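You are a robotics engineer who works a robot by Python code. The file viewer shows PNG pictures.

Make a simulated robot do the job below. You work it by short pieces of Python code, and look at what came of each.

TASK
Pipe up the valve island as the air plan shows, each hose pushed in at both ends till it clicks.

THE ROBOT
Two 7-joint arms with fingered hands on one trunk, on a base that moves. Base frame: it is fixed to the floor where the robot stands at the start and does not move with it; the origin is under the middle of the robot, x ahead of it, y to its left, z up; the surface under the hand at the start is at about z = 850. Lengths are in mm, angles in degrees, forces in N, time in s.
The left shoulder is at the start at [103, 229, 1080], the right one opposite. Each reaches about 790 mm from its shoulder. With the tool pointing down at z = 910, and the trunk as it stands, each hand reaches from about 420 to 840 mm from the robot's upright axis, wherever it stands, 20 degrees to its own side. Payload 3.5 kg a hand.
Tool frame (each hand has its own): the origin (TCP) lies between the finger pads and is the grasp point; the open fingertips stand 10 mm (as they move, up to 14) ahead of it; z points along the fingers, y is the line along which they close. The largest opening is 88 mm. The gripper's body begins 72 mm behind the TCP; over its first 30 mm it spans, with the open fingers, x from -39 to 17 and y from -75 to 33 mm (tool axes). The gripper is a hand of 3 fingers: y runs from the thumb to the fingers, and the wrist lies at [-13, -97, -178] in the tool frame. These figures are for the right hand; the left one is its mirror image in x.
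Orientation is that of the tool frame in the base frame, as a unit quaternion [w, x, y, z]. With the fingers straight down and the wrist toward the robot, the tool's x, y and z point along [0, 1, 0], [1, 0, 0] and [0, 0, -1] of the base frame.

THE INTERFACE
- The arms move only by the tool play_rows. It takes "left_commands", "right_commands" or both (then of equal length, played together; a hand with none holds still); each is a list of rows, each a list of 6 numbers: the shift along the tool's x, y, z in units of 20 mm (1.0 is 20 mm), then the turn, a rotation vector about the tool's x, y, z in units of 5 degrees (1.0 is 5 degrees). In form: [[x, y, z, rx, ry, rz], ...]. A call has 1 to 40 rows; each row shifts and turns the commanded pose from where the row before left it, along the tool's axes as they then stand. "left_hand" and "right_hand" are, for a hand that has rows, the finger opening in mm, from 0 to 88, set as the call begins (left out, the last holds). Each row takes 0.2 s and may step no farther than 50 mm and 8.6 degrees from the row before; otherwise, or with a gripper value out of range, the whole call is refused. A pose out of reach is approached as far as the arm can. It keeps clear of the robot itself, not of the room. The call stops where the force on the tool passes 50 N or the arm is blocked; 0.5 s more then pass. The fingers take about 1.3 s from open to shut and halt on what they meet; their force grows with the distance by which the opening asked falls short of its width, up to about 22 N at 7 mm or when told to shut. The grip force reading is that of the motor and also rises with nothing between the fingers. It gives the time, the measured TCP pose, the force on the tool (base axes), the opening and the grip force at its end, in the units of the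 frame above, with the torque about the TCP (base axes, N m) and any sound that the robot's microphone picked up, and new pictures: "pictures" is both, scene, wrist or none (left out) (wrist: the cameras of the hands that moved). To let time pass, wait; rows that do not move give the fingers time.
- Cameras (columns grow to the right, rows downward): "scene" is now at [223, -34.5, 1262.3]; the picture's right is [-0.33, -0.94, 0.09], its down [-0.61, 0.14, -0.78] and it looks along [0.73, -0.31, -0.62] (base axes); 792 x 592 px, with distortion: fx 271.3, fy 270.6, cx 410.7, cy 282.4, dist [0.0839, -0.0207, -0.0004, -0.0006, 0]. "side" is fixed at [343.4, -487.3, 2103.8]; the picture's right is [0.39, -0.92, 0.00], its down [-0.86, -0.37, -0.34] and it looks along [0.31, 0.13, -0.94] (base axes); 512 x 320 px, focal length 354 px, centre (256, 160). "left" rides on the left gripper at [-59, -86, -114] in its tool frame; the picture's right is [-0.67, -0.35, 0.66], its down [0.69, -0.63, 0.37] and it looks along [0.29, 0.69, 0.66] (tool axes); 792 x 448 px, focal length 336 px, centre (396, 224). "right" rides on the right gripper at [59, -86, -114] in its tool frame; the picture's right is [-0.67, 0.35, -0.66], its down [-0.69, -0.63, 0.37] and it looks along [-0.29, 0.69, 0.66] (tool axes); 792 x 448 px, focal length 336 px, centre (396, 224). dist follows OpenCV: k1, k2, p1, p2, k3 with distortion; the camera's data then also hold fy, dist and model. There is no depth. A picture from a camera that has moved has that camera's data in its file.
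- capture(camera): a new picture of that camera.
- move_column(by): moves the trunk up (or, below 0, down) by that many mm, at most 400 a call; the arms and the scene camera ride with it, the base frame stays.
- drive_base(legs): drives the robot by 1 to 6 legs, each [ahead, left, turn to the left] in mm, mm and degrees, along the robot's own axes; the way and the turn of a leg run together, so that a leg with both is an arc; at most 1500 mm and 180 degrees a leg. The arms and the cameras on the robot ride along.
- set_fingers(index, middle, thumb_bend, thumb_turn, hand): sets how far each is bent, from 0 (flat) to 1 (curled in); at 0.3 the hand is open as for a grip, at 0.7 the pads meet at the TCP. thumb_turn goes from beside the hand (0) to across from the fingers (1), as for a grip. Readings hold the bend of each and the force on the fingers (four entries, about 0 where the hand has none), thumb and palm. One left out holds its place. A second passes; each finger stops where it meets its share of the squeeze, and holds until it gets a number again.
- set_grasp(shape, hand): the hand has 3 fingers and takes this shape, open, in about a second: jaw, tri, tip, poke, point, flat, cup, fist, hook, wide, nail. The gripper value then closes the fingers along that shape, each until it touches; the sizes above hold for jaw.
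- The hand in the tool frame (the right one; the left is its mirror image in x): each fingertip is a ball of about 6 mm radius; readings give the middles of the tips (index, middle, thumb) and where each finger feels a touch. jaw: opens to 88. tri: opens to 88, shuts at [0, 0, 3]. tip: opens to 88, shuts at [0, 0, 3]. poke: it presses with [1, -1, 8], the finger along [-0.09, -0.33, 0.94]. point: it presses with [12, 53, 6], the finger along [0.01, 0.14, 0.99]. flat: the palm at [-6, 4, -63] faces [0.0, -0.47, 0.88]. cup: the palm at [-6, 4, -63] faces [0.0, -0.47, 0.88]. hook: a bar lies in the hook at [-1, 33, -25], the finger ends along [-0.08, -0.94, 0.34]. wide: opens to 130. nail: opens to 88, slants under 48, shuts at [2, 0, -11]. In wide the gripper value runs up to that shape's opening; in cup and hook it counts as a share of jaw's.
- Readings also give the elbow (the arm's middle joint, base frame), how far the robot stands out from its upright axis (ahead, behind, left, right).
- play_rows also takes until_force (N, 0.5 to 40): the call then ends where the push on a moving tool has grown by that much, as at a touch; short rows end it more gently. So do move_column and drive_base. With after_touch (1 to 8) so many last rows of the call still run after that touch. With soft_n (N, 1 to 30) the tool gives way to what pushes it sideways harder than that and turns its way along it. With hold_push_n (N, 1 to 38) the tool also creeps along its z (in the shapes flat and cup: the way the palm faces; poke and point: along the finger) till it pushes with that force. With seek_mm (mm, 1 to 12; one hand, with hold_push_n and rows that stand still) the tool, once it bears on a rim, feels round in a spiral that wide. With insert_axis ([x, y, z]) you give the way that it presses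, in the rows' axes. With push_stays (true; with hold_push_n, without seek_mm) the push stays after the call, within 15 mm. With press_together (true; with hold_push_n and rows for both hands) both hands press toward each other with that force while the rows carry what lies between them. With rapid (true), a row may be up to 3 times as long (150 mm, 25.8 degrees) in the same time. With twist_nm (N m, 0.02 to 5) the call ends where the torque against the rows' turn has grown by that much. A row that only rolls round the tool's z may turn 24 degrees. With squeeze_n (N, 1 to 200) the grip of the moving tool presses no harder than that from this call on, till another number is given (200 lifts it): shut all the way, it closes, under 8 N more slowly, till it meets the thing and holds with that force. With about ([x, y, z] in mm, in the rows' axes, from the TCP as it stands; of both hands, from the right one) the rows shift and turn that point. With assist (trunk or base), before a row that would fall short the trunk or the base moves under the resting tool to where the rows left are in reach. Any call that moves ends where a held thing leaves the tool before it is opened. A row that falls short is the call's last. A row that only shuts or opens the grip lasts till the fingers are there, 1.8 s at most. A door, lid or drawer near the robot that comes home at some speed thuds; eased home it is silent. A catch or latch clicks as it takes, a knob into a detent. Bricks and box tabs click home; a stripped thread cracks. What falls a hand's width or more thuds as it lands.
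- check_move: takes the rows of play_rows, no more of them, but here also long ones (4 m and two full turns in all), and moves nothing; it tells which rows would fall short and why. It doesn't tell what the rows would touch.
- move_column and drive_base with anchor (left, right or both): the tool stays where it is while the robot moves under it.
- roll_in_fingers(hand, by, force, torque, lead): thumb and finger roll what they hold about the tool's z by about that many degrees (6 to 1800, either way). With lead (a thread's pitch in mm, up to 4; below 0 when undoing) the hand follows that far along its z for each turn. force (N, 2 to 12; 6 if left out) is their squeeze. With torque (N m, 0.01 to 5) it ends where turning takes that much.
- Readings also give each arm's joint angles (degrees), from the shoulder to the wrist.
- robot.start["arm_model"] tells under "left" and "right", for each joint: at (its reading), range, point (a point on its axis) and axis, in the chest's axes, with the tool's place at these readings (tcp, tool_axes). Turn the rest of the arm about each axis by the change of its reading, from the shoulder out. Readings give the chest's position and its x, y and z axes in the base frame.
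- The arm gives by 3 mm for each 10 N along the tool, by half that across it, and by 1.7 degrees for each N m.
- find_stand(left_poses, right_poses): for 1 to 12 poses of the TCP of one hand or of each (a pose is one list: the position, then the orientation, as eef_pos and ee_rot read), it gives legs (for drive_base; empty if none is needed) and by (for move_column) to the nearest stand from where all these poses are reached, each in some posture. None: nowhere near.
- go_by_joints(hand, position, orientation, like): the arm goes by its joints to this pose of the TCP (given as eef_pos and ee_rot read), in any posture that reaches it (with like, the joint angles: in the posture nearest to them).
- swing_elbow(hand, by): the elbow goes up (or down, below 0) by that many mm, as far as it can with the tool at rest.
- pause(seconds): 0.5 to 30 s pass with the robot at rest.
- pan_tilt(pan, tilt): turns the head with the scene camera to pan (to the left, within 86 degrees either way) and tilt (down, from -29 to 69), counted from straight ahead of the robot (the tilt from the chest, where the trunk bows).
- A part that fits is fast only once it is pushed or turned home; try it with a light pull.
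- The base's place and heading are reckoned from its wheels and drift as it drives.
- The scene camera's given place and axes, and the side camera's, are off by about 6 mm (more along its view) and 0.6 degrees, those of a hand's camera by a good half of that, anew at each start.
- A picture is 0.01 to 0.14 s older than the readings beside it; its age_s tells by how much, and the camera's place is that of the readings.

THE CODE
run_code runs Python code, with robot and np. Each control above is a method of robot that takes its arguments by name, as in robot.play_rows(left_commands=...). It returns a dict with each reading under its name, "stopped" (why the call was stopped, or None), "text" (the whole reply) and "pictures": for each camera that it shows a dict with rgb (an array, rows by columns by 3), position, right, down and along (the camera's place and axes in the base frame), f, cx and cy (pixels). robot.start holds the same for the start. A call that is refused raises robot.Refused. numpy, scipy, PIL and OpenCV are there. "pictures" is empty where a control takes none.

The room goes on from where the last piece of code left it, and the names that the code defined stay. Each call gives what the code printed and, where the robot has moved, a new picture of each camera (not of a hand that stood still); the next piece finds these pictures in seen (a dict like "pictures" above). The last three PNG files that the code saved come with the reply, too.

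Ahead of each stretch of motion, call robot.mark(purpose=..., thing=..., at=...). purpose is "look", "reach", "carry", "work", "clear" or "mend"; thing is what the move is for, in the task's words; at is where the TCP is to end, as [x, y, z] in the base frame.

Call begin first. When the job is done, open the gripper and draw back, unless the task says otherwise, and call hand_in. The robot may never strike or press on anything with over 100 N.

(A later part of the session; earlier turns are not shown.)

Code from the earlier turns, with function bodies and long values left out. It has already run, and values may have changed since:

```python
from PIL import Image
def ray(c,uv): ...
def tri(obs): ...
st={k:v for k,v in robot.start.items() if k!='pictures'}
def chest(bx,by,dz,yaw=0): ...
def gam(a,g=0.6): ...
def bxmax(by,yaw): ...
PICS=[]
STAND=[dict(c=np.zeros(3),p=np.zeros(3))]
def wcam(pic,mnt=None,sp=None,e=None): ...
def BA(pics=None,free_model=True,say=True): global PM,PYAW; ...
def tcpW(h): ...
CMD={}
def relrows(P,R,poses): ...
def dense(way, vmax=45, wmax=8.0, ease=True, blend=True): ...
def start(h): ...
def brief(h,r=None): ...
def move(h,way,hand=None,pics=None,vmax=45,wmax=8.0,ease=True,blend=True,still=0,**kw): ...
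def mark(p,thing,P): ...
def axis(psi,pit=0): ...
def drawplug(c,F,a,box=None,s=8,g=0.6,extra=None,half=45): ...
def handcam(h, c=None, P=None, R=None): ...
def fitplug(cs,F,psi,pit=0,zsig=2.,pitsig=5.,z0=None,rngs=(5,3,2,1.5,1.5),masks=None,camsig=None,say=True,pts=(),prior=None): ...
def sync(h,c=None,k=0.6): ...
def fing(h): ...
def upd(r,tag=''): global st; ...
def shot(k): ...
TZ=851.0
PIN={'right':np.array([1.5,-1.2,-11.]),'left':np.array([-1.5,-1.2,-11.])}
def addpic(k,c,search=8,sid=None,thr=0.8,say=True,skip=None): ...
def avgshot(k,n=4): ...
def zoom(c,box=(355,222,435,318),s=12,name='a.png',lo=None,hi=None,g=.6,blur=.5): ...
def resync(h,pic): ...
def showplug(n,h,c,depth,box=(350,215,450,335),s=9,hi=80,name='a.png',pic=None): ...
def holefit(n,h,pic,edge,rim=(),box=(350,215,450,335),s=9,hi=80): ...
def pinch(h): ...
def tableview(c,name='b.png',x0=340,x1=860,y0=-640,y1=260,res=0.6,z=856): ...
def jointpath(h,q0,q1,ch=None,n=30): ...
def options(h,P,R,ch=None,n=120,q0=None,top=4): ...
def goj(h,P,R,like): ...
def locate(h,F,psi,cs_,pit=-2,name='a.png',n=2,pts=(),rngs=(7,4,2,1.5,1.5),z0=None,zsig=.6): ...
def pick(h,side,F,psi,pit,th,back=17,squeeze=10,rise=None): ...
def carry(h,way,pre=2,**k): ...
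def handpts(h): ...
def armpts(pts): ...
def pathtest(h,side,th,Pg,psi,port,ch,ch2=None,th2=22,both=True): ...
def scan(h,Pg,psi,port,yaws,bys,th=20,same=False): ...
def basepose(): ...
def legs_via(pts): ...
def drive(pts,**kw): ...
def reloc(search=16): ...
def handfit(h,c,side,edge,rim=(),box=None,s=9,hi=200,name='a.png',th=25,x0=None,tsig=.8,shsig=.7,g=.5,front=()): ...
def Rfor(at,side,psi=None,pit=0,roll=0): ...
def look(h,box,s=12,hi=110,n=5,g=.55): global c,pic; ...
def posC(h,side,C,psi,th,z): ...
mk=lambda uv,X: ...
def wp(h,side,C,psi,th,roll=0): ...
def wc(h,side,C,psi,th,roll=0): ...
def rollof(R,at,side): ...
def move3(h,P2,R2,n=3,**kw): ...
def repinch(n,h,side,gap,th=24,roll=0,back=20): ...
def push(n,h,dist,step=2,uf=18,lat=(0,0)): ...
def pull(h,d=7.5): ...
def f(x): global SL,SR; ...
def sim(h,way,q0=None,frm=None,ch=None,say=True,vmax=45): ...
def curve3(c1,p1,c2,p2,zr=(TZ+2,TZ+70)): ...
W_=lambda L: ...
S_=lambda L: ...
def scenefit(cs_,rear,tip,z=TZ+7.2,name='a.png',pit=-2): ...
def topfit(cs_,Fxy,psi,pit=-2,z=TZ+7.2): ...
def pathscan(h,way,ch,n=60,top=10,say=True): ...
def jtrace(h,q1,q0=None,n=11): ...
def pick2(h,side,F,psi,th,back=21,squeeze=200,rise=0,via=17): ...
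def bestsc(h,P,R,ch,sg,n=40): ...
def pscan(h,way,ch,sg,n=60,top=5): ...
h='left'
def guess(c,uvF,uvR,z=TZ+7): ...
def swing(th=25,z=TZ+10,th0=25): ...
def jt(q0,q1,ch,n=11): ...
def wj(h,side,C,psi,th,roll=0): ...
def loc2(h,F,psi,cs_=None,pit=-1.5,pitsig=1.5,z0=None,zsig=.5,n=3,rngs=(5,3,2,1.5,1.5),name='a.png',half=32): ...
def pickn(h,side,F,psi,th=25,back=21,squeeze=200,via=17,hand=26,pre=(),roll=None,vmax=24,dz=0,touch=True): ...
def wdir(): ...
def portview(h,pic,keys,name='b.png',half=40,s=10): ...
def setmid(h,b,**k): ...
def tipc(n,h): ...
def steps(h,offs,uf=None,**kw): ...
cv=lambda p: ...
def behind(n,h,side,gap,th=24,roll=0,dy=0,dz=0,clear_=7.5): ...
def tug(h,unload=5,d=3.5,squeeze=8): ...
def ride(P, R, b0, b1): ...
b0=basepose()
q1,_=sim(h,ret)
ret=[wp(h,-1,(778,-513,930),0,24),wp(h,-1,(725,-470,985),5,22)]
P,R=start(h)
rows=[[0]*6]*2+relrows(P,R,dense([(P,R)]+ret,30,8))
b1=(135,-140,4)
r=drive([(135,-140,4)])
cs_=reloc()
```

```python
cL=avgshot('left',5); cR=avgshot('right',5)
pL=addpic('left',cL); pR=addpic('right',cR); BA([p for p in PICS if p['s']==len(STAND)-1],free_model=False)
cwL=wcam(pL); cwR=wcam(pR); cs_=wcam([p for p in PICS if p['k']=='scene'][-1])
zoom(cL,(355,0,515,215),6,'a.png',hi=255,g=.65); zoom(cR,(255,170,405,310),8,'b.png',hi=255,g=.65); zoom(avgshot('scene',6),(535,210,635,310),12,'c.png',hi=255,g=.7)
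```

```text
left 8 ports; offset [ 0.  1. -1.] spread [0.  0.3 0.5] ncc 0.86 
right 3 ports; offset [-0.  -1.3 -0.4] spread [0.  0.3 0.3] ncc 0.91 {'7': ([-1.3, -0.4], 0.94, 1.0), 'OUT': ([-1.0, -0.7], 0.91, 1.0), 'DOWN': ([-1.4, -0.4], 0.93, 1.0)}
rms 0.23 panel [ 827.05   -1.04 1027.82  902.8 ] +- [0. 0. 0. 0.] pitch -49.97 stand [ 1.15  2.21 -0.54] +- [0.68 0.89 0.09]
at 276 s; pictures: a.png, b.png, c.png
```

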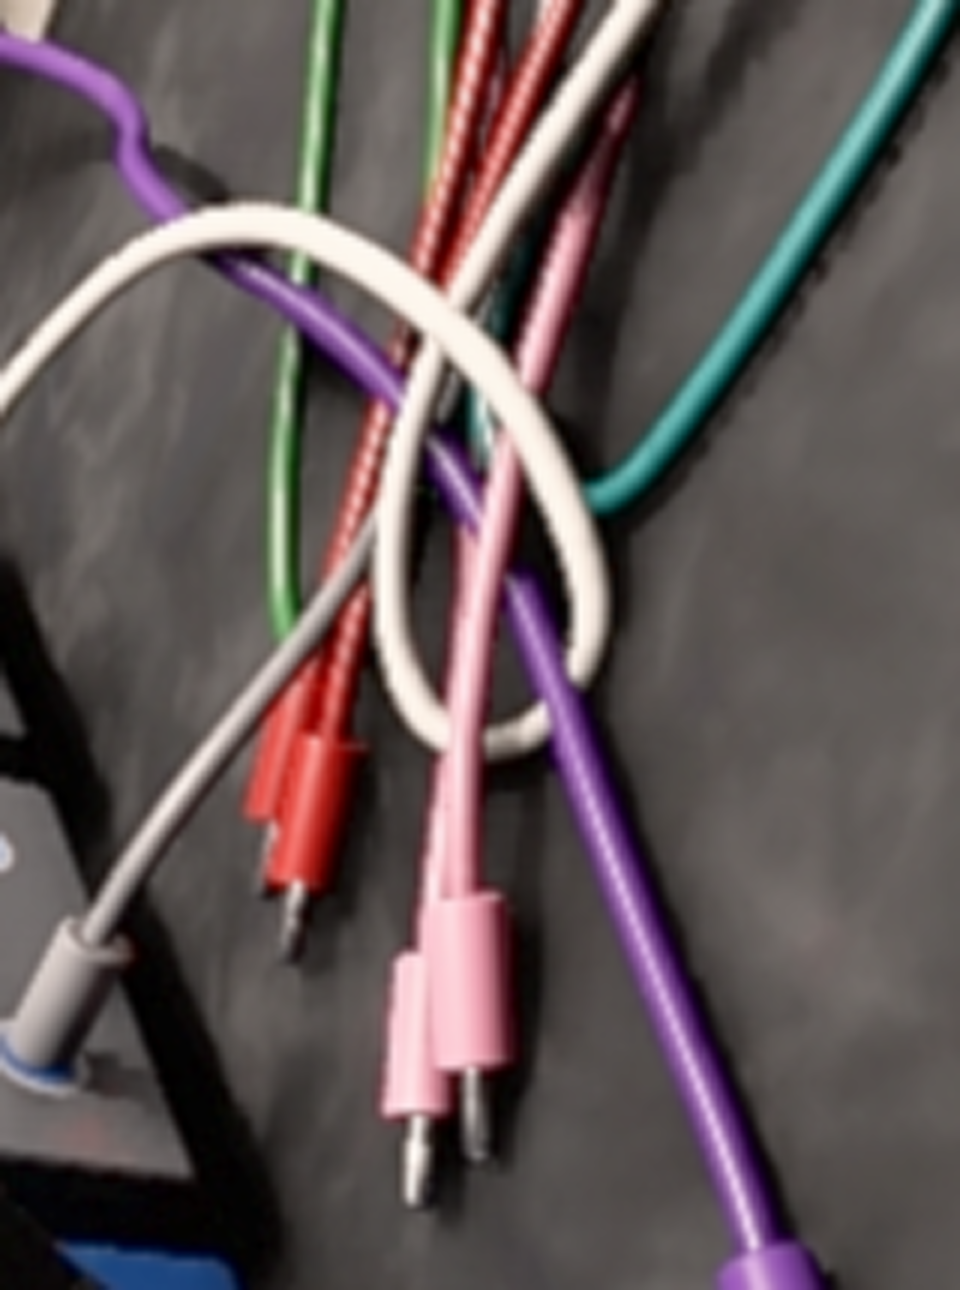

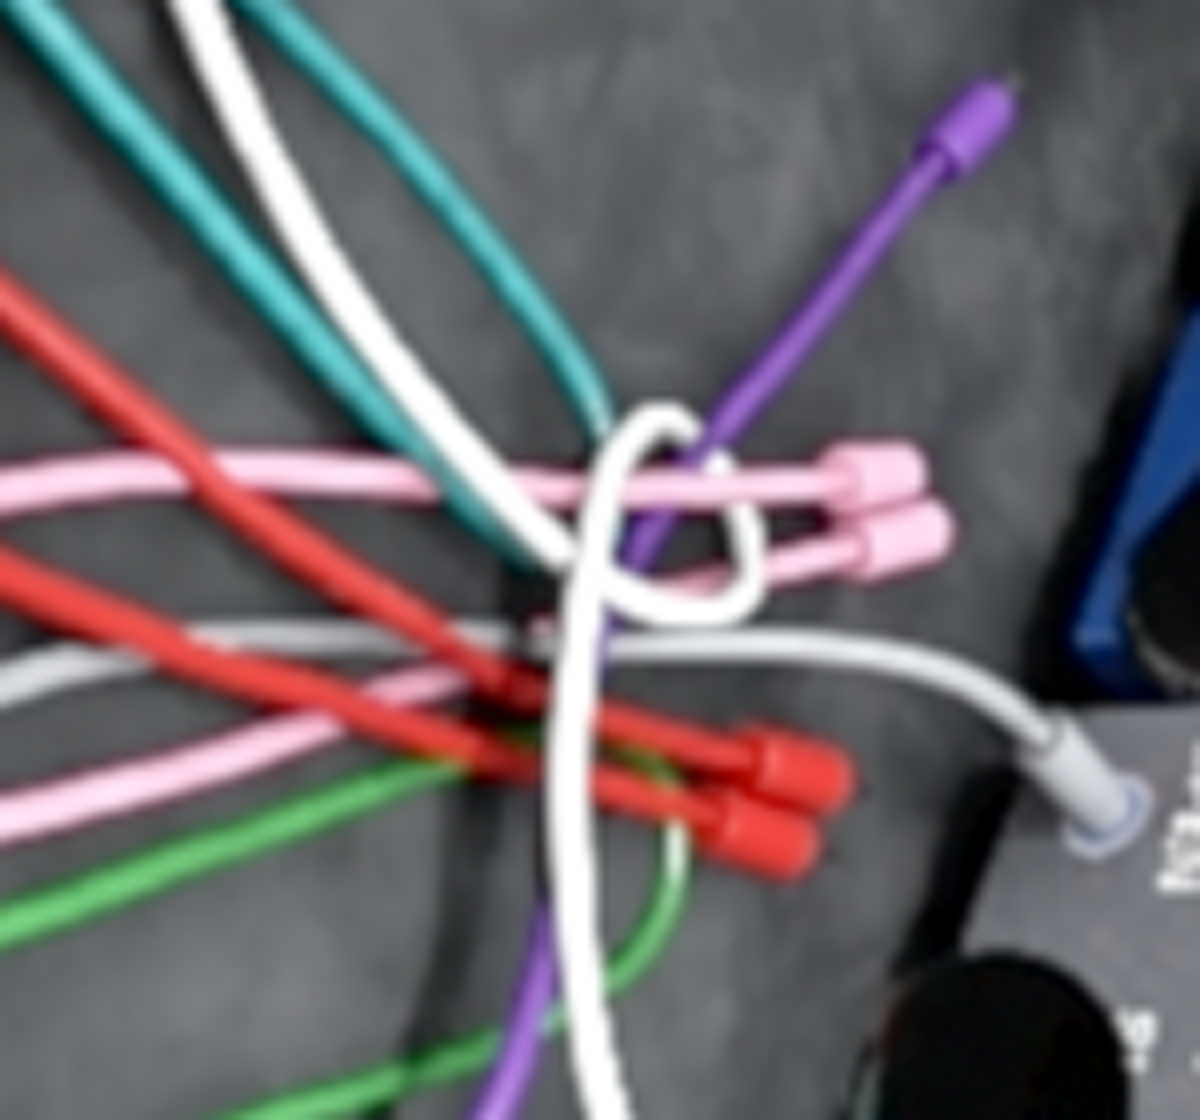

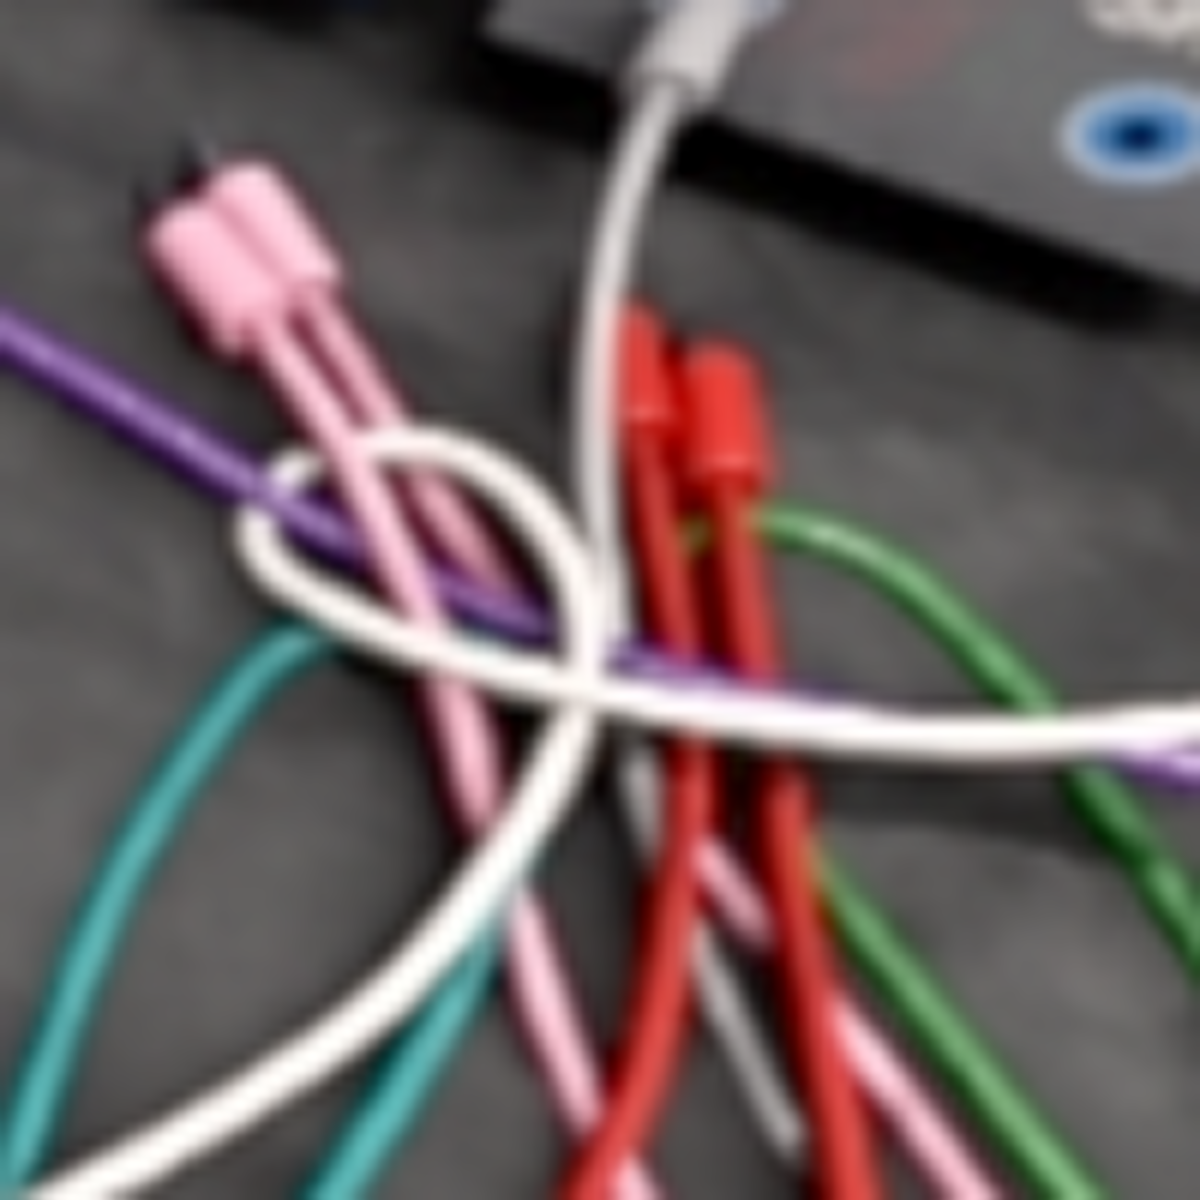

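```python
uL=lambda p:(p[0]/6+355-.5+.5/6,p[1]/6-.5); uR=lambda p:(p[0]/8+255-.5,p[1]/8+170-.5); uS=lambda p:(p[0]/12+535-.5,p[1]/12+210-.5)
def snap3(cA,ptsA,cB,ptsB):
    # for each point of polyline A, the nearest ray of polyline B
    B=np.array(ptsB,float); t=np.linspace(0,len(B)-1,300); B=np.c_[np.interp(t,range(len(B)),B[:,0]),np.interp(t,range(len(B)),B[:,1])]
    out=[]
    for i,p in enumerate(ptsA):
        da=ray(cA,p); da=da/np.linalg.norm(da); best=None
        for j,q in enumerate(B):
            db=ray(cB,q); db=db/np.linalg.norm(db); A_=np.c_[da,-db]; s=np.linalg.lstsq(A_,cB['position']-cA['position'],rcond=None)[0]
            X=cA['position']+s[0]*da; e=np.linalg.norm(X-cB['position']-s[1]*db)+(0 if TZ<X[2]<TZ+70 else 20)+abs(j/299-i/(len(ptsA)-1))*4
            if best is None or e<best[0]: best=(e,X)
        out.append(best[1]); print(best[1].round(0)-[0,0,TZ],round(best[0],1))
    return np.array(out)
wL=[uL(p) for p in [(130,265),(260,222),(370,260),(450,320),(530,430),(585,560),(585,670),(540,728),(480,743),(415,705),(390,600),(400,460),(450,315),(530,150),(630,10)]]
wR=[uR(p) for p in [(600,1110),(570,850),(580,650),(590,560),(615,470),(660,415),(705,450),(735,500),(752,560),(720,608),(660,605),(590,570),(480,475),(330,290),(200,20)]]
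W3=snap3(cwL,wL,cwR,wR)
```

```text
[ 720. -284.   45.] 0.3
[ 695. -247.   40.] 0.2
[ 687. -216.   32.] 0.2
[ 686. -194.   26.] 0.1
[ 692. -174.   15.] 0.0
[ 701. -151.    9.] 0.2
[ 715. -144.    2.] 0.2
[ 728. -145.    3.] 0.3
[ 737. -154.    7.] 0.3
[ 737. -163.   16.] 4.0
[ 725. -172.   25.] 0.7
[ 709. -194.   23.] 0.5
[ 687. -200.   23.] 0.5
[ 660. -202.   22.] 0.6
[ 637. -198.   19.] 0.7
at 276 s; pictures: none, as the robot has not moved
```

```python
def tri2(name,obsF,obsR):
    F,e1=tri(obsF); Rr,e2=tri(obsR); d=F-Rr; psi=np.degrees(np.arctan2(d[1],d[0])); pit=np.degrees(np.arcsin(d[2]/np.linalg.norm(d)))
    print(name,'F',F.round(1),'R',Rr.round(1),'len %.1f psi %.1f pit %.1f'%(np.linalg.norm(d),psi,pit),e1,e2); return F,psi,pit
pn=tri2('pink near',[(cwL,uL((472,1058))),(cwR,uR((905,468))),(cs_,uS((180,222)))],[(cwL,uL((462,900))),(cwR,uR((835,480))),(cs_,uS((252,322)))])
pf=tri2('pink far',[(cwL,uL((418,1105))),(cwR,uR((935,525))),(cs_,uS((240,180)))],[(cwL,uL((430,960))),(cwR,uR((860,548))),(cs_,uS((305,287)))])
F0,ps0=guess(cwL,(489,237),(483,212))
FA,psA,pitA=fitplug([cwL,cs_],F0,ps0,-1.5,zsig=.5,pitsig=2,z0=TZ+7)
Fn,psn,pitn=fitplug([cwL,cwR,cs_],*pn,zsig=.7,pitsig=4,z0=TZ+7,rngs=(1.5,1.5,1.2))
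Image.fromarray(np.vstack([np.hstack([drawplug(c_,Fn,axis(psn,pitn),half=36) for c_ in (cwL,cwR,cs_)]),np.hstack([drawplug(c_,FA,axis(psA,pitA),half=36) for c_ in (cwL,cwR,cs_)])])).save('a.png')
```

```text
pink near F [ 770.3 -106.3  860.6] R [ 751.7 -126.3  862.8] len 27.4 psi 47.1 pit -4.6 [array([-0.3,  1. ]), array([ 0.6, -0.3]), array([0.2, 0.8])] [array([1.5, 0.2]), array([ 1.3, -0. ]), array([0.4, 0.6])]
pink far F [ 785.3 -111.5  861.3] R [ 768.3 -131.5  859.3] len 26.3 psi 49.5 pit 4.3 [array([-0.6,  0.7]), array([ 0.4, -0.2]), array([-0.1,  0.7])] [array([0.1, 0.6]), array([ 0.5, -0.2]), array([0.2, 0.5])]
guess [751.8 -10.2 858. ] len 22.2 psi 69.6
plug [753.3  -9.  858. ] psi 67.2 pit -1.4 cam shifts [ 0.6 -0.5 -0.1 -0.4]
plug [ 772.3 -107.8  858.1] psi 44.5 pit -9.3 cam shifts [-1.2 -0.  -0.3 -0.3 -0.2  0. ]
at 276 s; pictures: a.png
```

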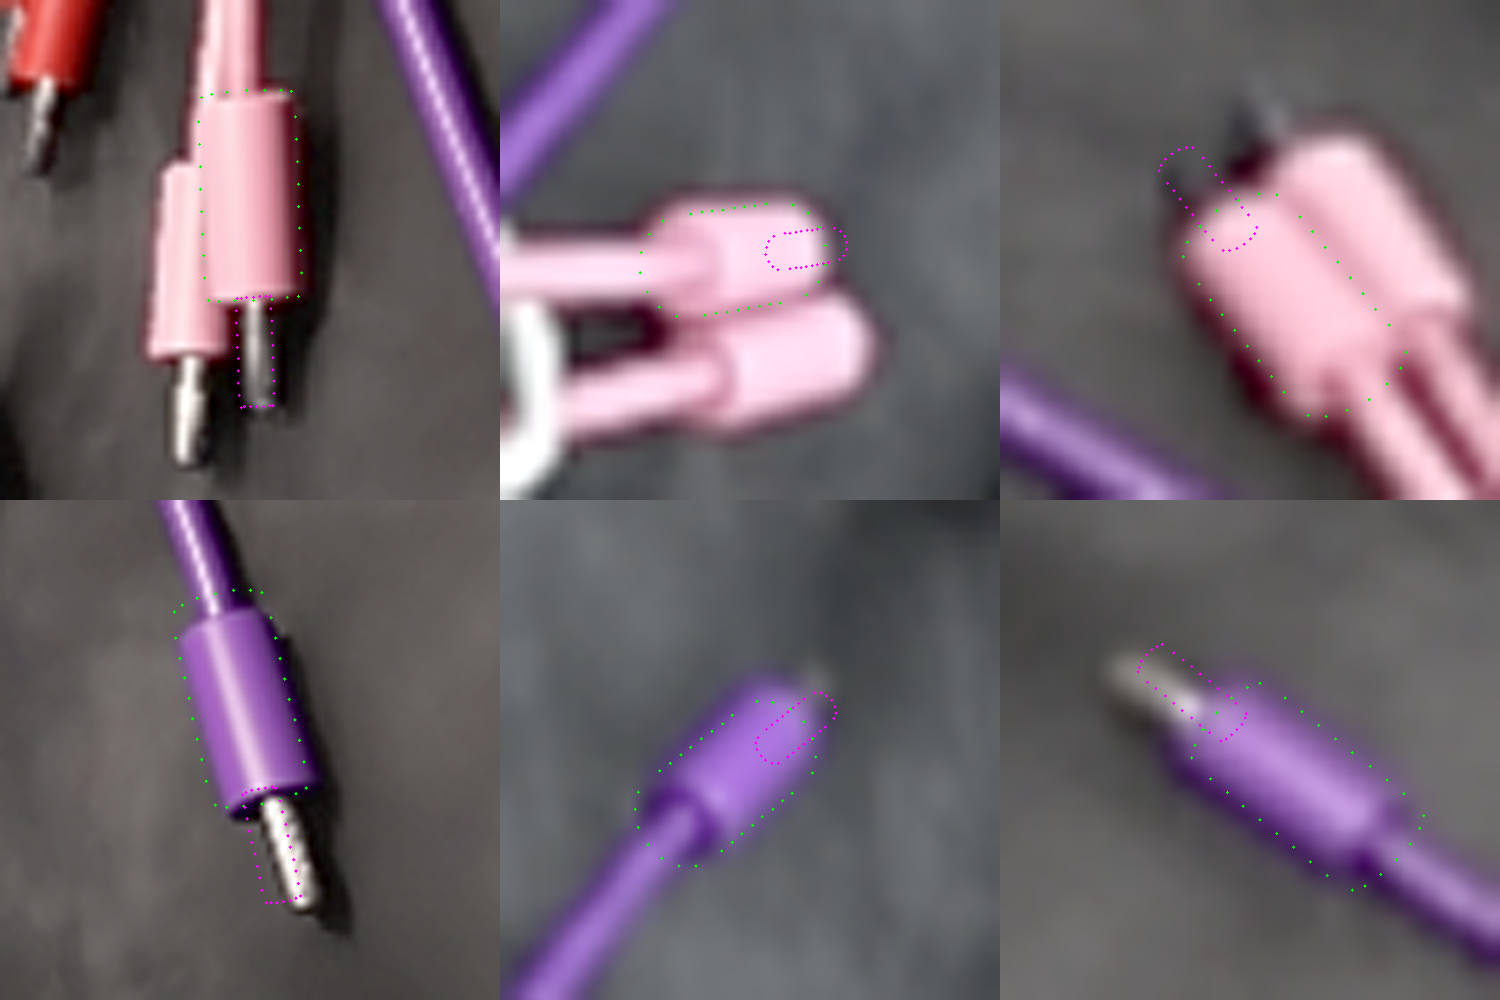

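```python
Fn=np.array([771.6,-107.3,858.5]); psn=45.; an=axis(psn,-8)
Cn=Fn-23*an; print(Cn)
Pe,Re=wp(h,-1,Cn+[-8,8,75],psn,15,-10)
O=options(h,Pe,Re,n=200,top=5)
for q in O:
    if q[5]<0: jtrace(h,q); break
```

```text
[ 755.49 -123.41  861.7 ]
0 [  91   29  -99   74 -139   33 -144] score 25 elbow [ 474.  153. 1200.] {'arm': 165, 'hand': 46, 'tcp': 51, 'body': 238, 'dev': 65, 'zmin': 927, 'maxj': 238}
1 [ 100   27 -113   74 -140   24 -126] score 24 elbow [ 477.  131. 1235.] {'arm': 165, 'hand': 51, 'tcp': 53, 'body': 226, 'dev': 67, 'zmin': 927, 'maxj': 221}
2 [ 108   22 -128   73 -151   16  -96] score 13 elbow [ 475.   96. 1267.] {'arm': 165, 'hand': 56, 'tcp': 51, 'body': 197, 'dev': 80, 'zmin': 926, 'maxj': 190}
3 [  81   29  -81   74 -144   43 -161] score 11 elbow [ 465.  168. 1153.] {'arm': 165, 'hand': 43, 'tcp': 50, 'body': 242, 'dev': 62, 'zmin': 927, 'maxj': 256}
4 [ 49 -18   9  73 159  78 117] score 5 elbow [369.  -4. 999.] {'arm': 96, 'hand': 31, 'tcp': 53, 'body': 96, 'dev': 364, 'zmin': 926, 'maxj': 290}
5 [ 86  30 -91  74  58 -37  47] score 53 elbow [ 471.  162. 1179.] {'arm': 165, 'hand': 50, 'tcp': 60, 'body': 241, 'dev': 172, 'zmin': 927, 'maxj': 190}
6 [ 78  29 -76  74  58 -45  38] score 52 elbow [ 462.  169. 1139.] {'arm': 165, 'hand': 36, 'tcp': 38, 'body': 241, 'dev': 178, 'zmin': 927, 'maxj': 189}
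7 [ 66  23 -56  74  54 -57  27] score 46 elbow [ 443.  160. 1081.] {'arm': 165, 'hand': 15, 'tcp': 12, 'body': 226, 'dev': 191, 'zmin': 927, 'maxj': 186}
8 [  96   28 -107   74   55  -27   60] score 40 elbow [ 476.  141. 1222.] {'arm': 165, 'hand': 57, 'tcp': 77, 'body': 231, 'dev': 173, 'zmin': 927, 'maxj': 187}
9 [ 55  12 -33  73  47 -68  12] score 35 elbow [ 415.  120. 1024.] {'arm': 123, 'hand': -2, 'tcp': -9, 'body': 181, 'dev': 207, 'zmin': 927, 'maxj': 178}
[[717, 56, 979], [714, -17, 1000], [708, -78, 1026], [705, -125, 1053], [708, -159, 1073], [721, -180, 1082], [739, -189, 1075], [757, -187, 1052], [768, -174, 1014], [768, -149, 970], [753, -114, 927]]
at 276 s; pictures: none, as the robot has not moved
```

```python
mark('reach','pink hose',wp(h,-1,Cn,psn,15,-12)[0])
r=goj(h,Pe,Re,[88,30,-93,74,57,-35,49])
c=avgshot(h,5); pic=addpic(h,c); cw=handcam(h,c,*sync(h,c))
if pic['obs']: BA([p for p in PICS if p['s']==len(STAND)-1],free_model=False); resync(h,pic); cw=wcam(pic)
Image.fromarray(gam(c['rgb'],.7)).resize((1584,896),Image.BICUBIC).save('b.png')
Image.fromarray(drawplug(cw,Fn,an,half=50)).save('a.png')
```

```text
left t=279.4 P=[ 753.  -113.4  928.3] F=[0.6 0.6 0.4] M=[0.   0.01 0.03] w=26.9 g=0.0 q=[ 87  31 -92  75  57 -37  49] el=[ 471.  163. 1184.] err=[0.4 1.1 1.5] 0.3deg
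left 4 ports; offset [ 0.   1.1 -1. ] spread [0.  0.8 0.3] ncc 0.91 {'3': ([1.1, -0.9], 0.91, 0.99), '4': ([1.1, -1.0], 0.92, 1.0), 'SUCK': ([1.9, -1.0], 0.93, 1.0), 'SHUT': ([1.2, -1.3], 0.92, 1.0)}
rms 0.24 panel [ 827.05   -1.04 1027.82  902.8 ] +- [0. 0. 0. 0.] pitch -49.97 stand [ 1.35  2.14 -0.57] +- [0.55 0.83 0.08]
at 279 s; pictures: scene, left, side, b.png, a.png
```

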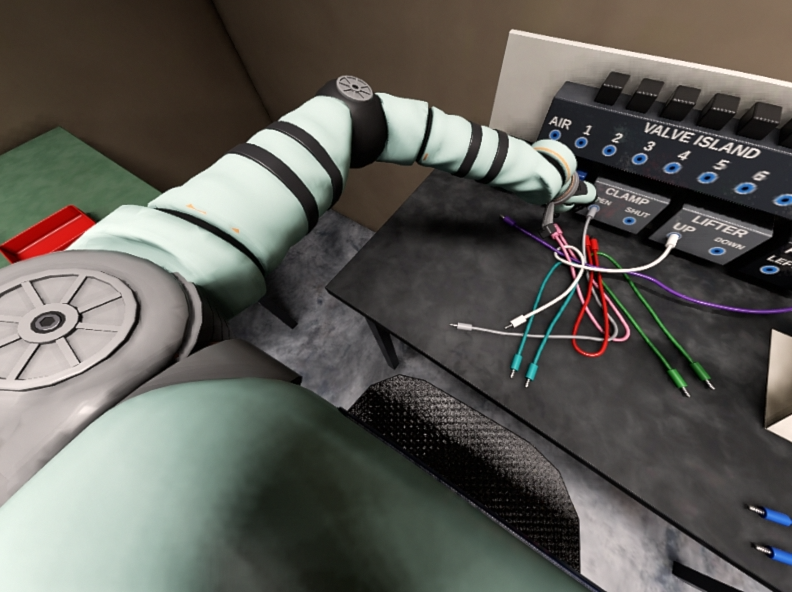

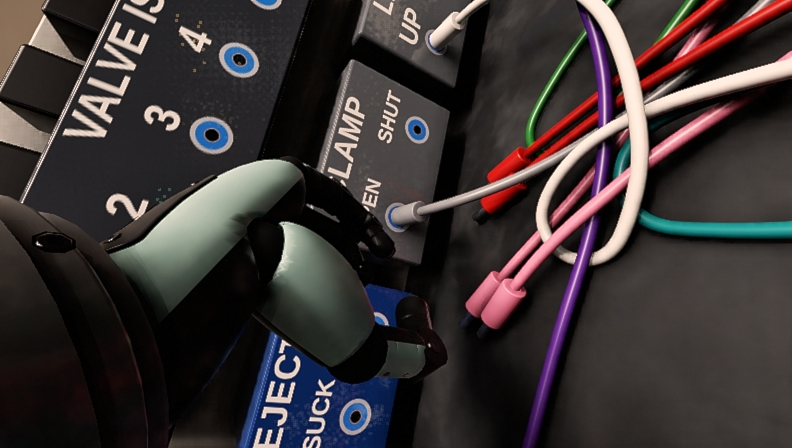

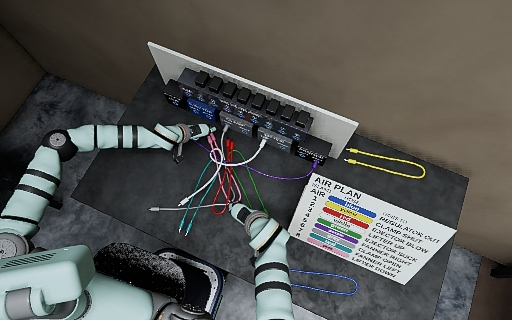

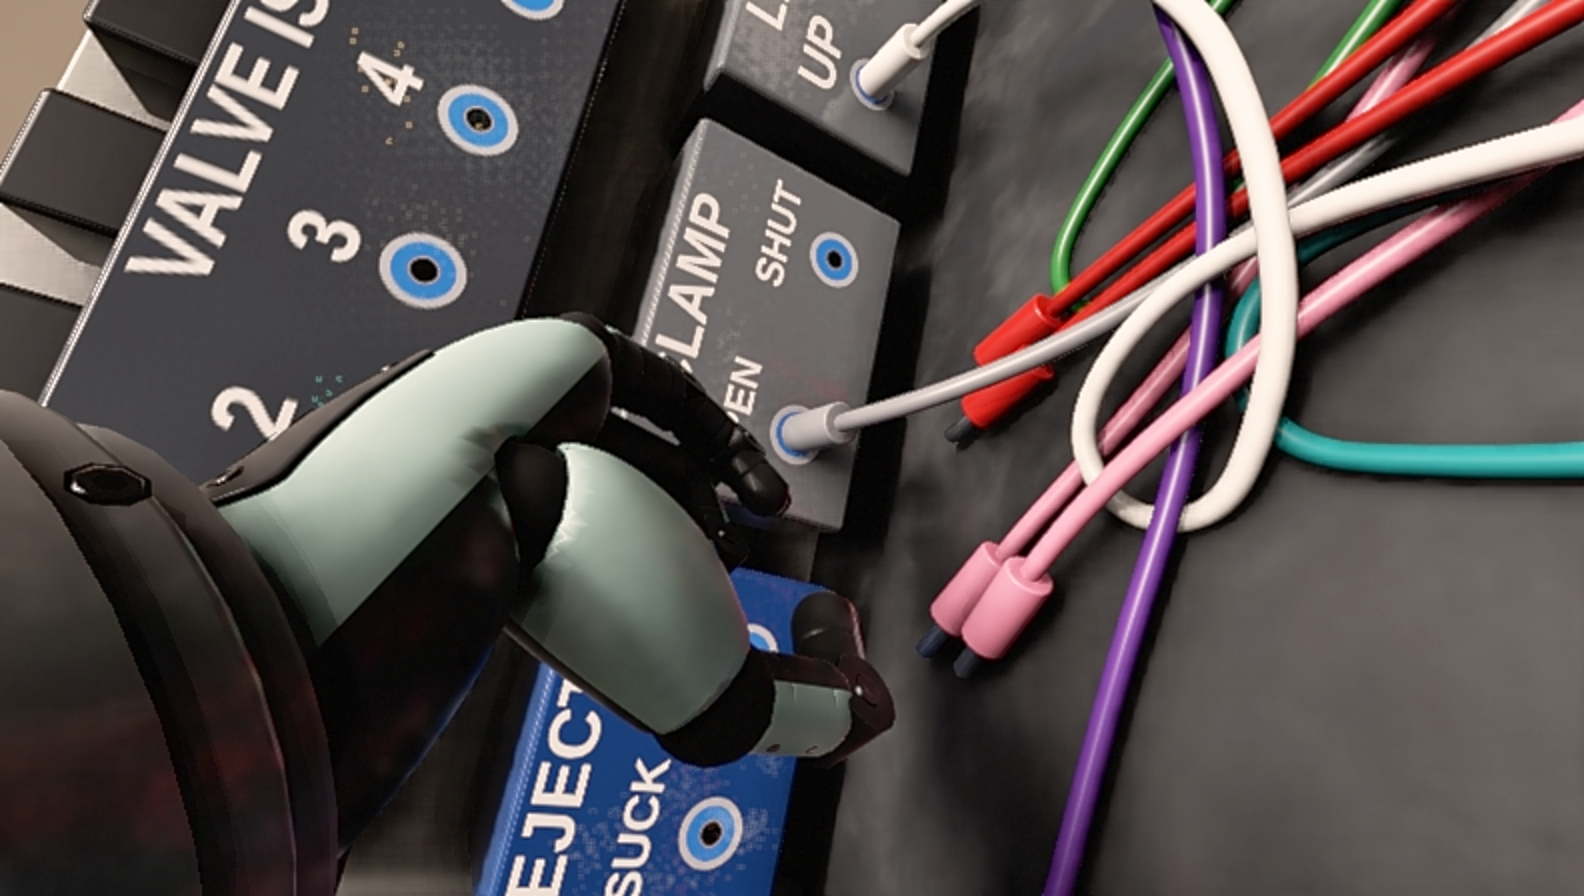

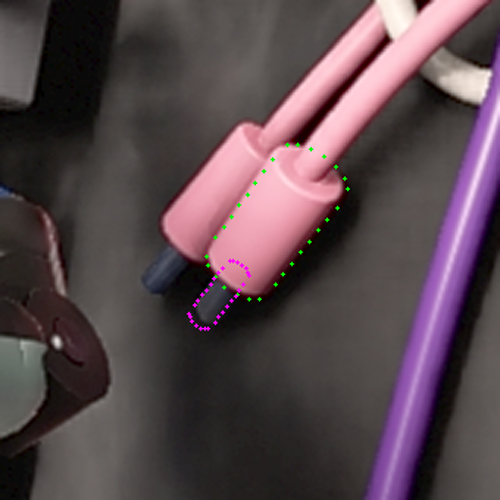

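```python
Fn,psn,pitn=fitplug([cw,cwR,cwL],Fn,45,-8,zsig=.6,pitsig=3,z0=TZ+7,rngs=(2,1.5,1.2)); an=axis(psn,pitn)
C1=Fn-31*an; C2=Fn-23*an; C1[2]=C2[2]+.5; print(C1,C2)
way=[wp(h,-1,C1+[0,0,16],psn,15,-15),wp(h,-1,C1+[0,0,6],psn,15,-15)]
sim(h,way+[wp(h,-1,C2,psn,15,-15)])
r=move(h,way,hand=16,vmax=22); fing(h)
c=avgshot(h,3); cw=handcam(h,c,*sync(h,c)); Image.fromarray(drawplug(cw,Fn,an,half=60)).save('a.png')
```

```text
plug [ 773.1 -108.2  857.6] psi 43.1 pit -12.2 cam shifts [ 1.4  0.7 -0.4 -0.5 -0.8 -0.3]
[ 750.99 -128.9   863.  ] [ 756.69 -123.56  862.5 ]
0 q [ 78  25 -89  66  41 -28  50] minscore 46 lim 46 arm 145 hand 33 body 232
1 q [ 77  24 -89  65  39 -27  50] minscore 45 lim 45 arm 136 hand 23 body 229
2 q [ 77  23 -90  62  40 -24  49] minscore 42 lim 42 arm 131 hand 17 body 228
left t=280.8 P=[ 756.1 -130.9  859.8] F=[-1.1 -0.7  0.2] M=[0.02 0.01 0.06] w=15.3 g=0.1 q=[ 76  24 -87  66  39 -28  50] el=[ 461.  148. 1117.] err=[-0.6 -2.1  0.4] 0.4deg
   left joints allow a turn about the tool's z of : [10.0, -100.0]
  tips [[-2.1, 14.4, -9.3], [8.3, -2.2, -39.2], [-1.6, -13.7, -12.4]] ff [0.0, 0.0, 0.0, 0.0, 0.2, 0.0] touch None
at 281 s; pictures: scene, left, side, a.png
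```

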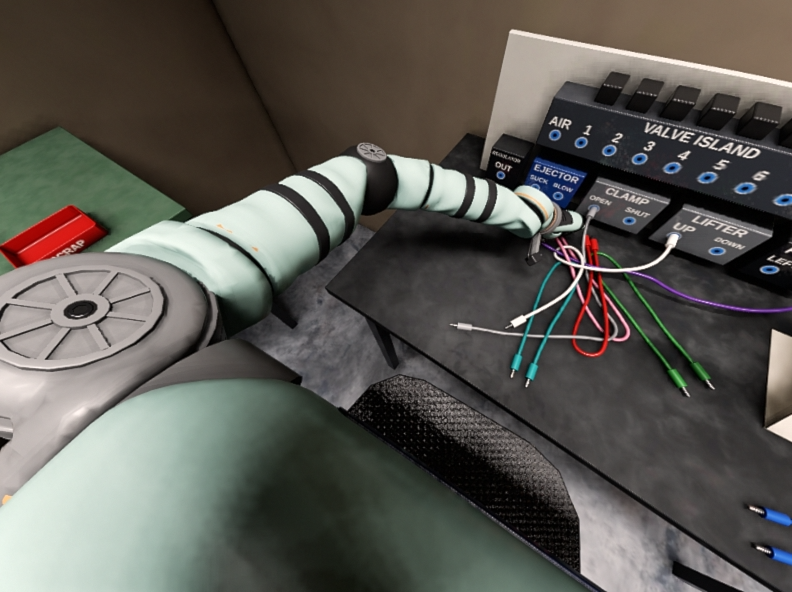

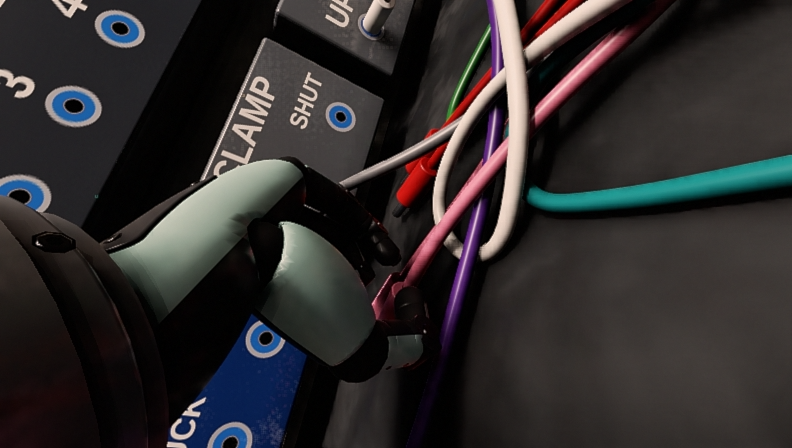

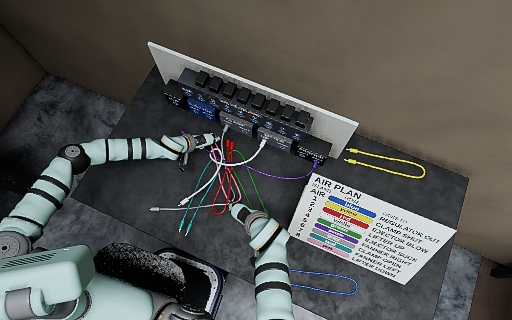

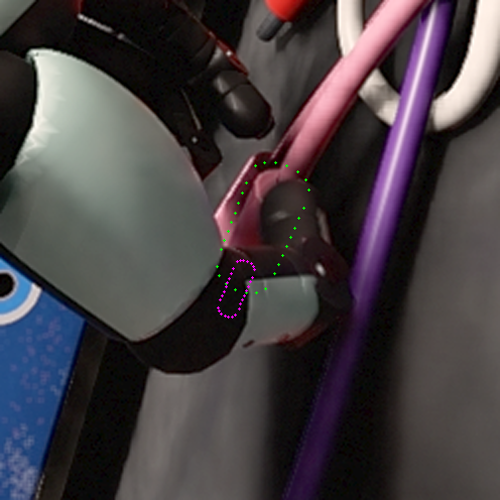

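```python
r=move(h,[wp(h,-1,C1+[-.5,.5,-.5],psn,15,-15),wp(h,-1,C2+[-.5,.5,-1],psn,15,-15)],vmax=3,ease=False,until_force=4); fing(h)
P,R=sync(h,shot(h),.6); print('PIN',(P+R@PIN[h]).round(1),'tips z',[float(round((P+R@np.array(t))[2]-TZ,1)) for t in st[h+'_fingertips']])
c=avgshot(h,3); zoom(c,(345,215,470,335),8,'a.png',hi=160,g=.6)
```

```text
left t=282.8 P=[ 757.  -125.9  852.4] F=[ 0.4 -0.9  3.3] M=[0.09 0.11 0.02] w=16.5 g=0.0 q=[ 76  24 -88  65  40 -27  49] el=[ 456.  150. 1116.] err=[-4.9 -3.   0.5] 0.5deg
  STOPPED: stopped in row 5 (left hand): the force on the tool changed by as much as was asked; the commanded pose now lies on the row's line, as far along as the tool got
   left joints allow a turn about the tool's z of : [10.0, -100.0]
   stopped in row 5 (left hand) : the force on the tool changed by as much as was asked; the commanded pose now lies on the row's line, as far along as the tool got
  tips [[-2.1, 14.4, -9.3], [8.3, -2.2, -39.2], [-1.9, -14.4, -12.4]] ff [0.0, 0.1, 0.0, 0.0, 0.0, 0.0] touch None
PIN [ 752.2 -125.7  863. ] tips z [14.1, 40.5, 9.9]
at 283 s; pictures: scene, left, side, a.png
```

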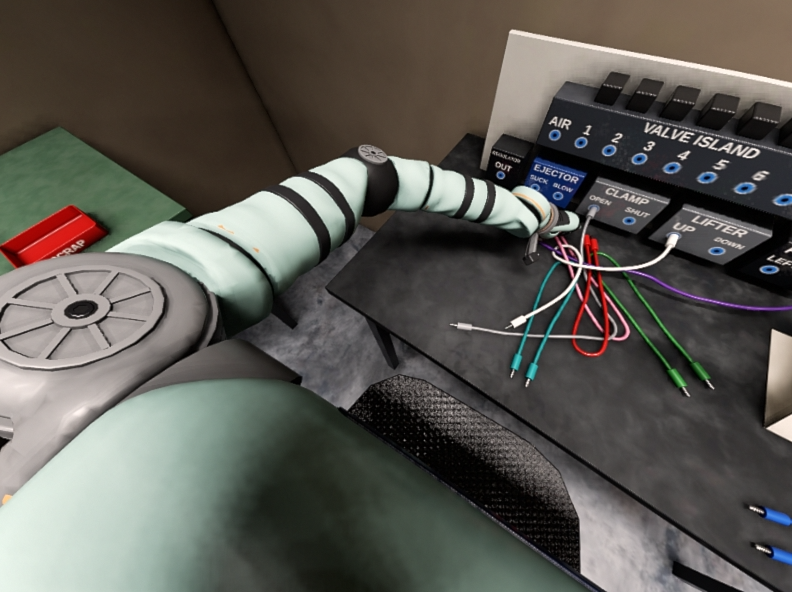

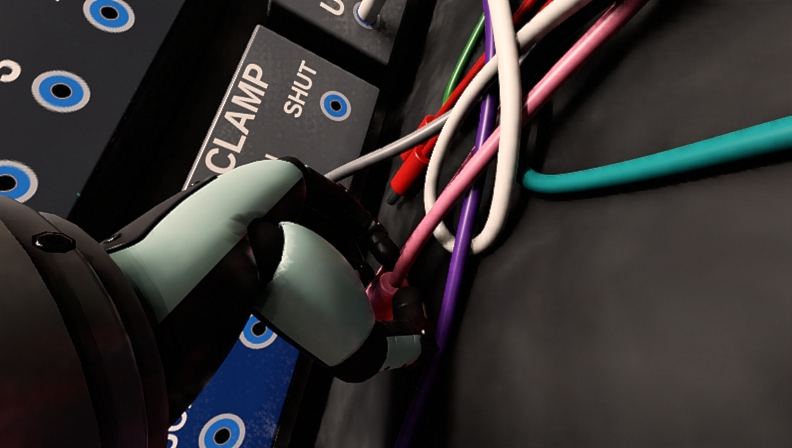

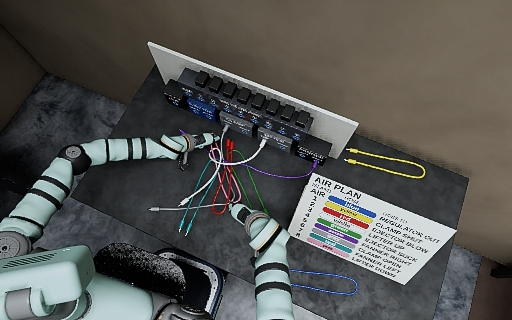

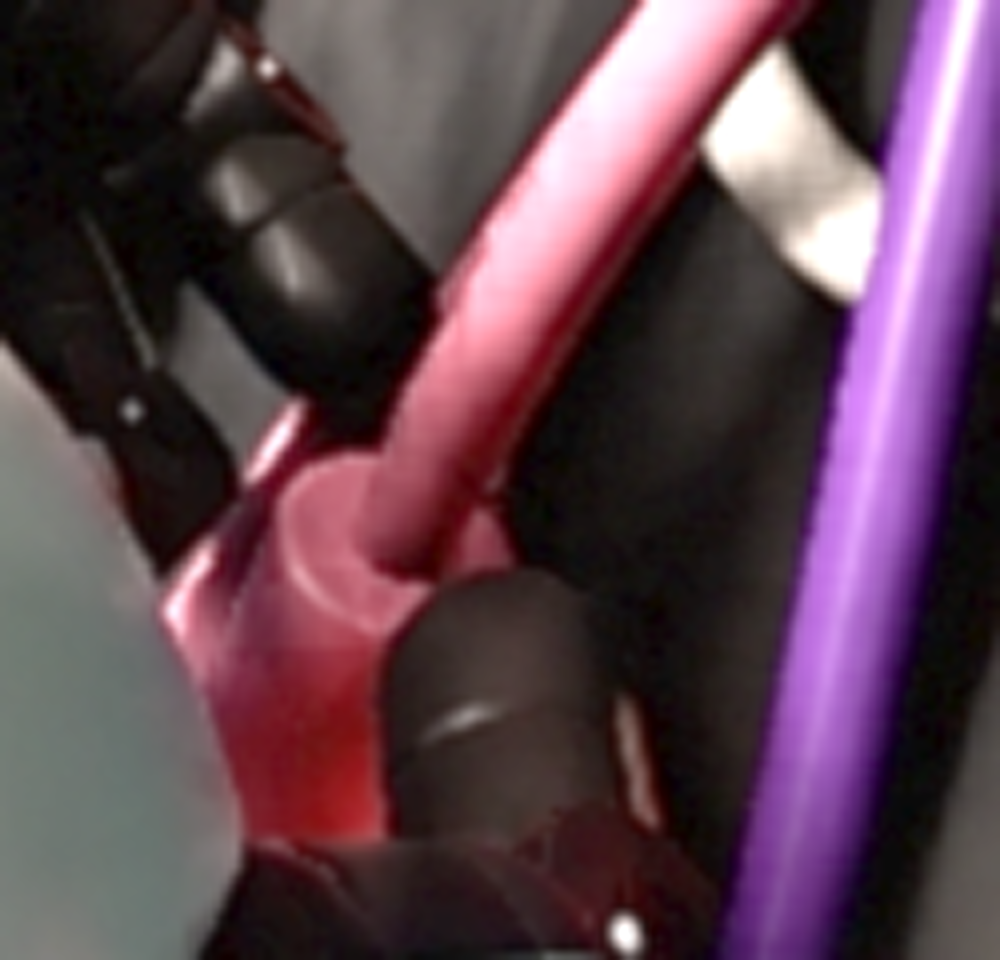

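```python
P,R=start(h); a0=axis(psn)
rows=relrows(P,R,[(P+[0,0,1.3]+2*a0,R),(P+[0,0,1.0]+5*a0,R),(P+[0,0,.3]+7*a0,R)])
r=upd(robot.play_rows(left_commands=rows)); CMD[h]=(P+[0,0,.3]+7*a0,R); brief(h,r); fing(h)
c=avgshot(h,3); zoom(c,(345,215,470,335),8,'a.png',hi=160,g=.6)
```

```text
left t=284.0 P=[ 763.1 -121.1  853.7] F=[-2.1 -2.6  4.3] M=[0.09 0.12 0.09] w=16.8 g=0.0 q=[ 76  24 -89  63  41 -25  48] el=[ 459.  146. 1118.] err=[ 0.1 -0.5  0.1] 0.1deg
   left joints allow a turn about the tool's z of : [10.0, -100.0]
  tips [[-2.1, 14.4, -9.3], [8.3, -2.2, -39.2], [-1.9, -14.4, -12.4]] ff [0.1, 0.1, 0.0, 0.0, 0.1, 0.1] touch None
at 284 s; pictures: scene, left, side, a.png
```

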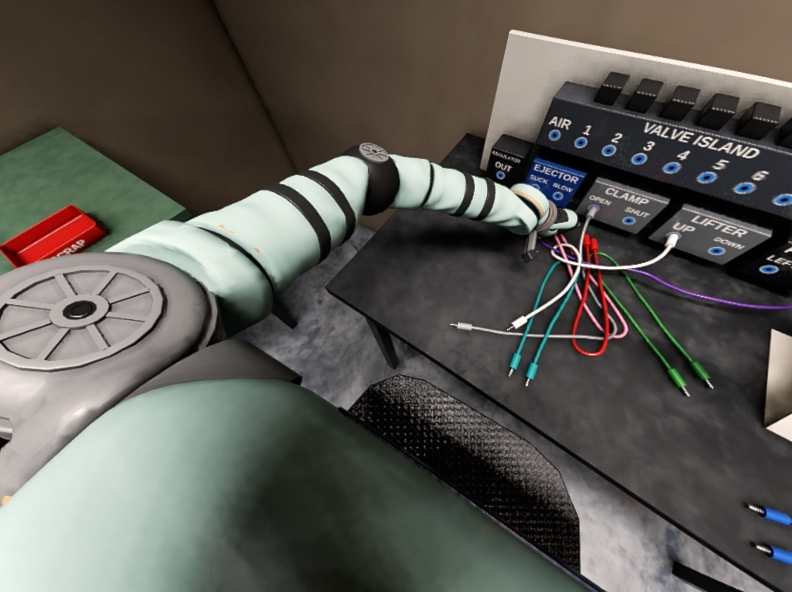

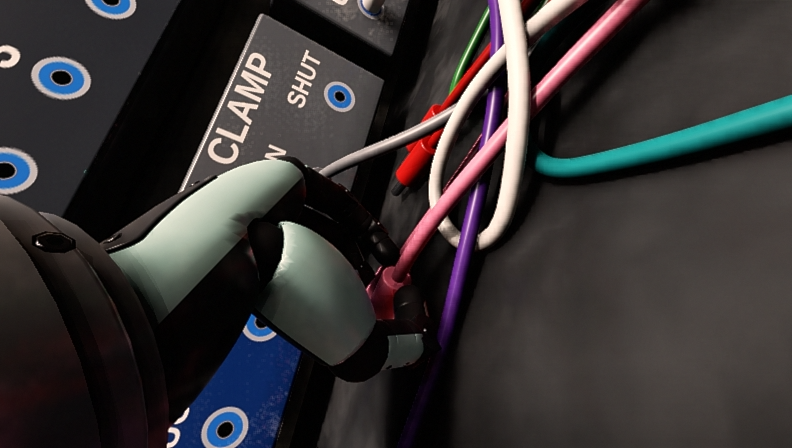

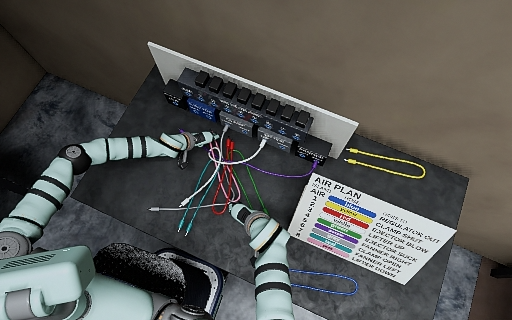

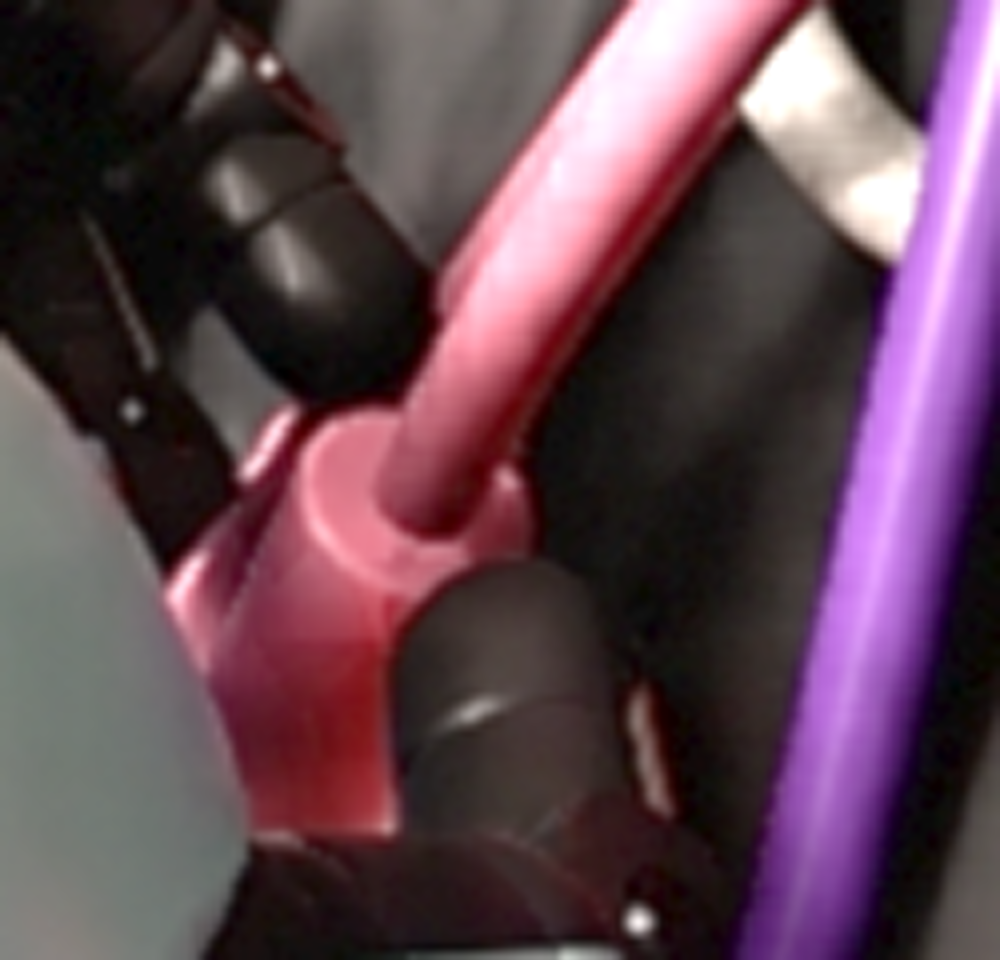

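```python
P,R=start(h); P1=P+[0,0,1.3]+1*a0
r=upd(robot.play_rows(left_commands=relrows(P,R,[(P1,R)])+[[0]*6]*4,left_hand=0,squeeze_n=12)); CMD[h]=(P1,R); brief(h,r); fing(h)
c=avgshot(h,3); zoom(c,(345,215,470,335),8,'a.png',hi=160,g=.6)
```

```text
left t=285.4 P=[ 765.2 -119.   852.8] F=[ 0.1 -0.7 -0.3] M=[ 0.   -0.02  0.03] w=8.5 g=12.0 q=[ 76  24 -89  63  40 -25  47] el=[ 457.  146. 1117.] err=[ 1.5  0.9 -2.1] 0.1deg
   left_mean force : [0.09, -0.25, -0.07]
   left_touch : [[-2.3, 6.3, -10.7], None, [-1.5, -8.2, -11.7]]
   right_mean force : [-0.1, 0.08, 0.13]
   left joints allow a turn about the tool's z of : [10.0, -100.0]
  tips [[-3.1, 8.8, -9.8], [8.4, -3.3, -44.6], [-2.5, -11.7, -11.7]] ff [10.8, 0.1, 0.0, 0.0, 10.8, 0.0] touch [[-2.3, 6.3, -10.7], None, [-1.5, -8.2, -11.7]]
at 285 s; pictures: scene, left, side, a.png
```

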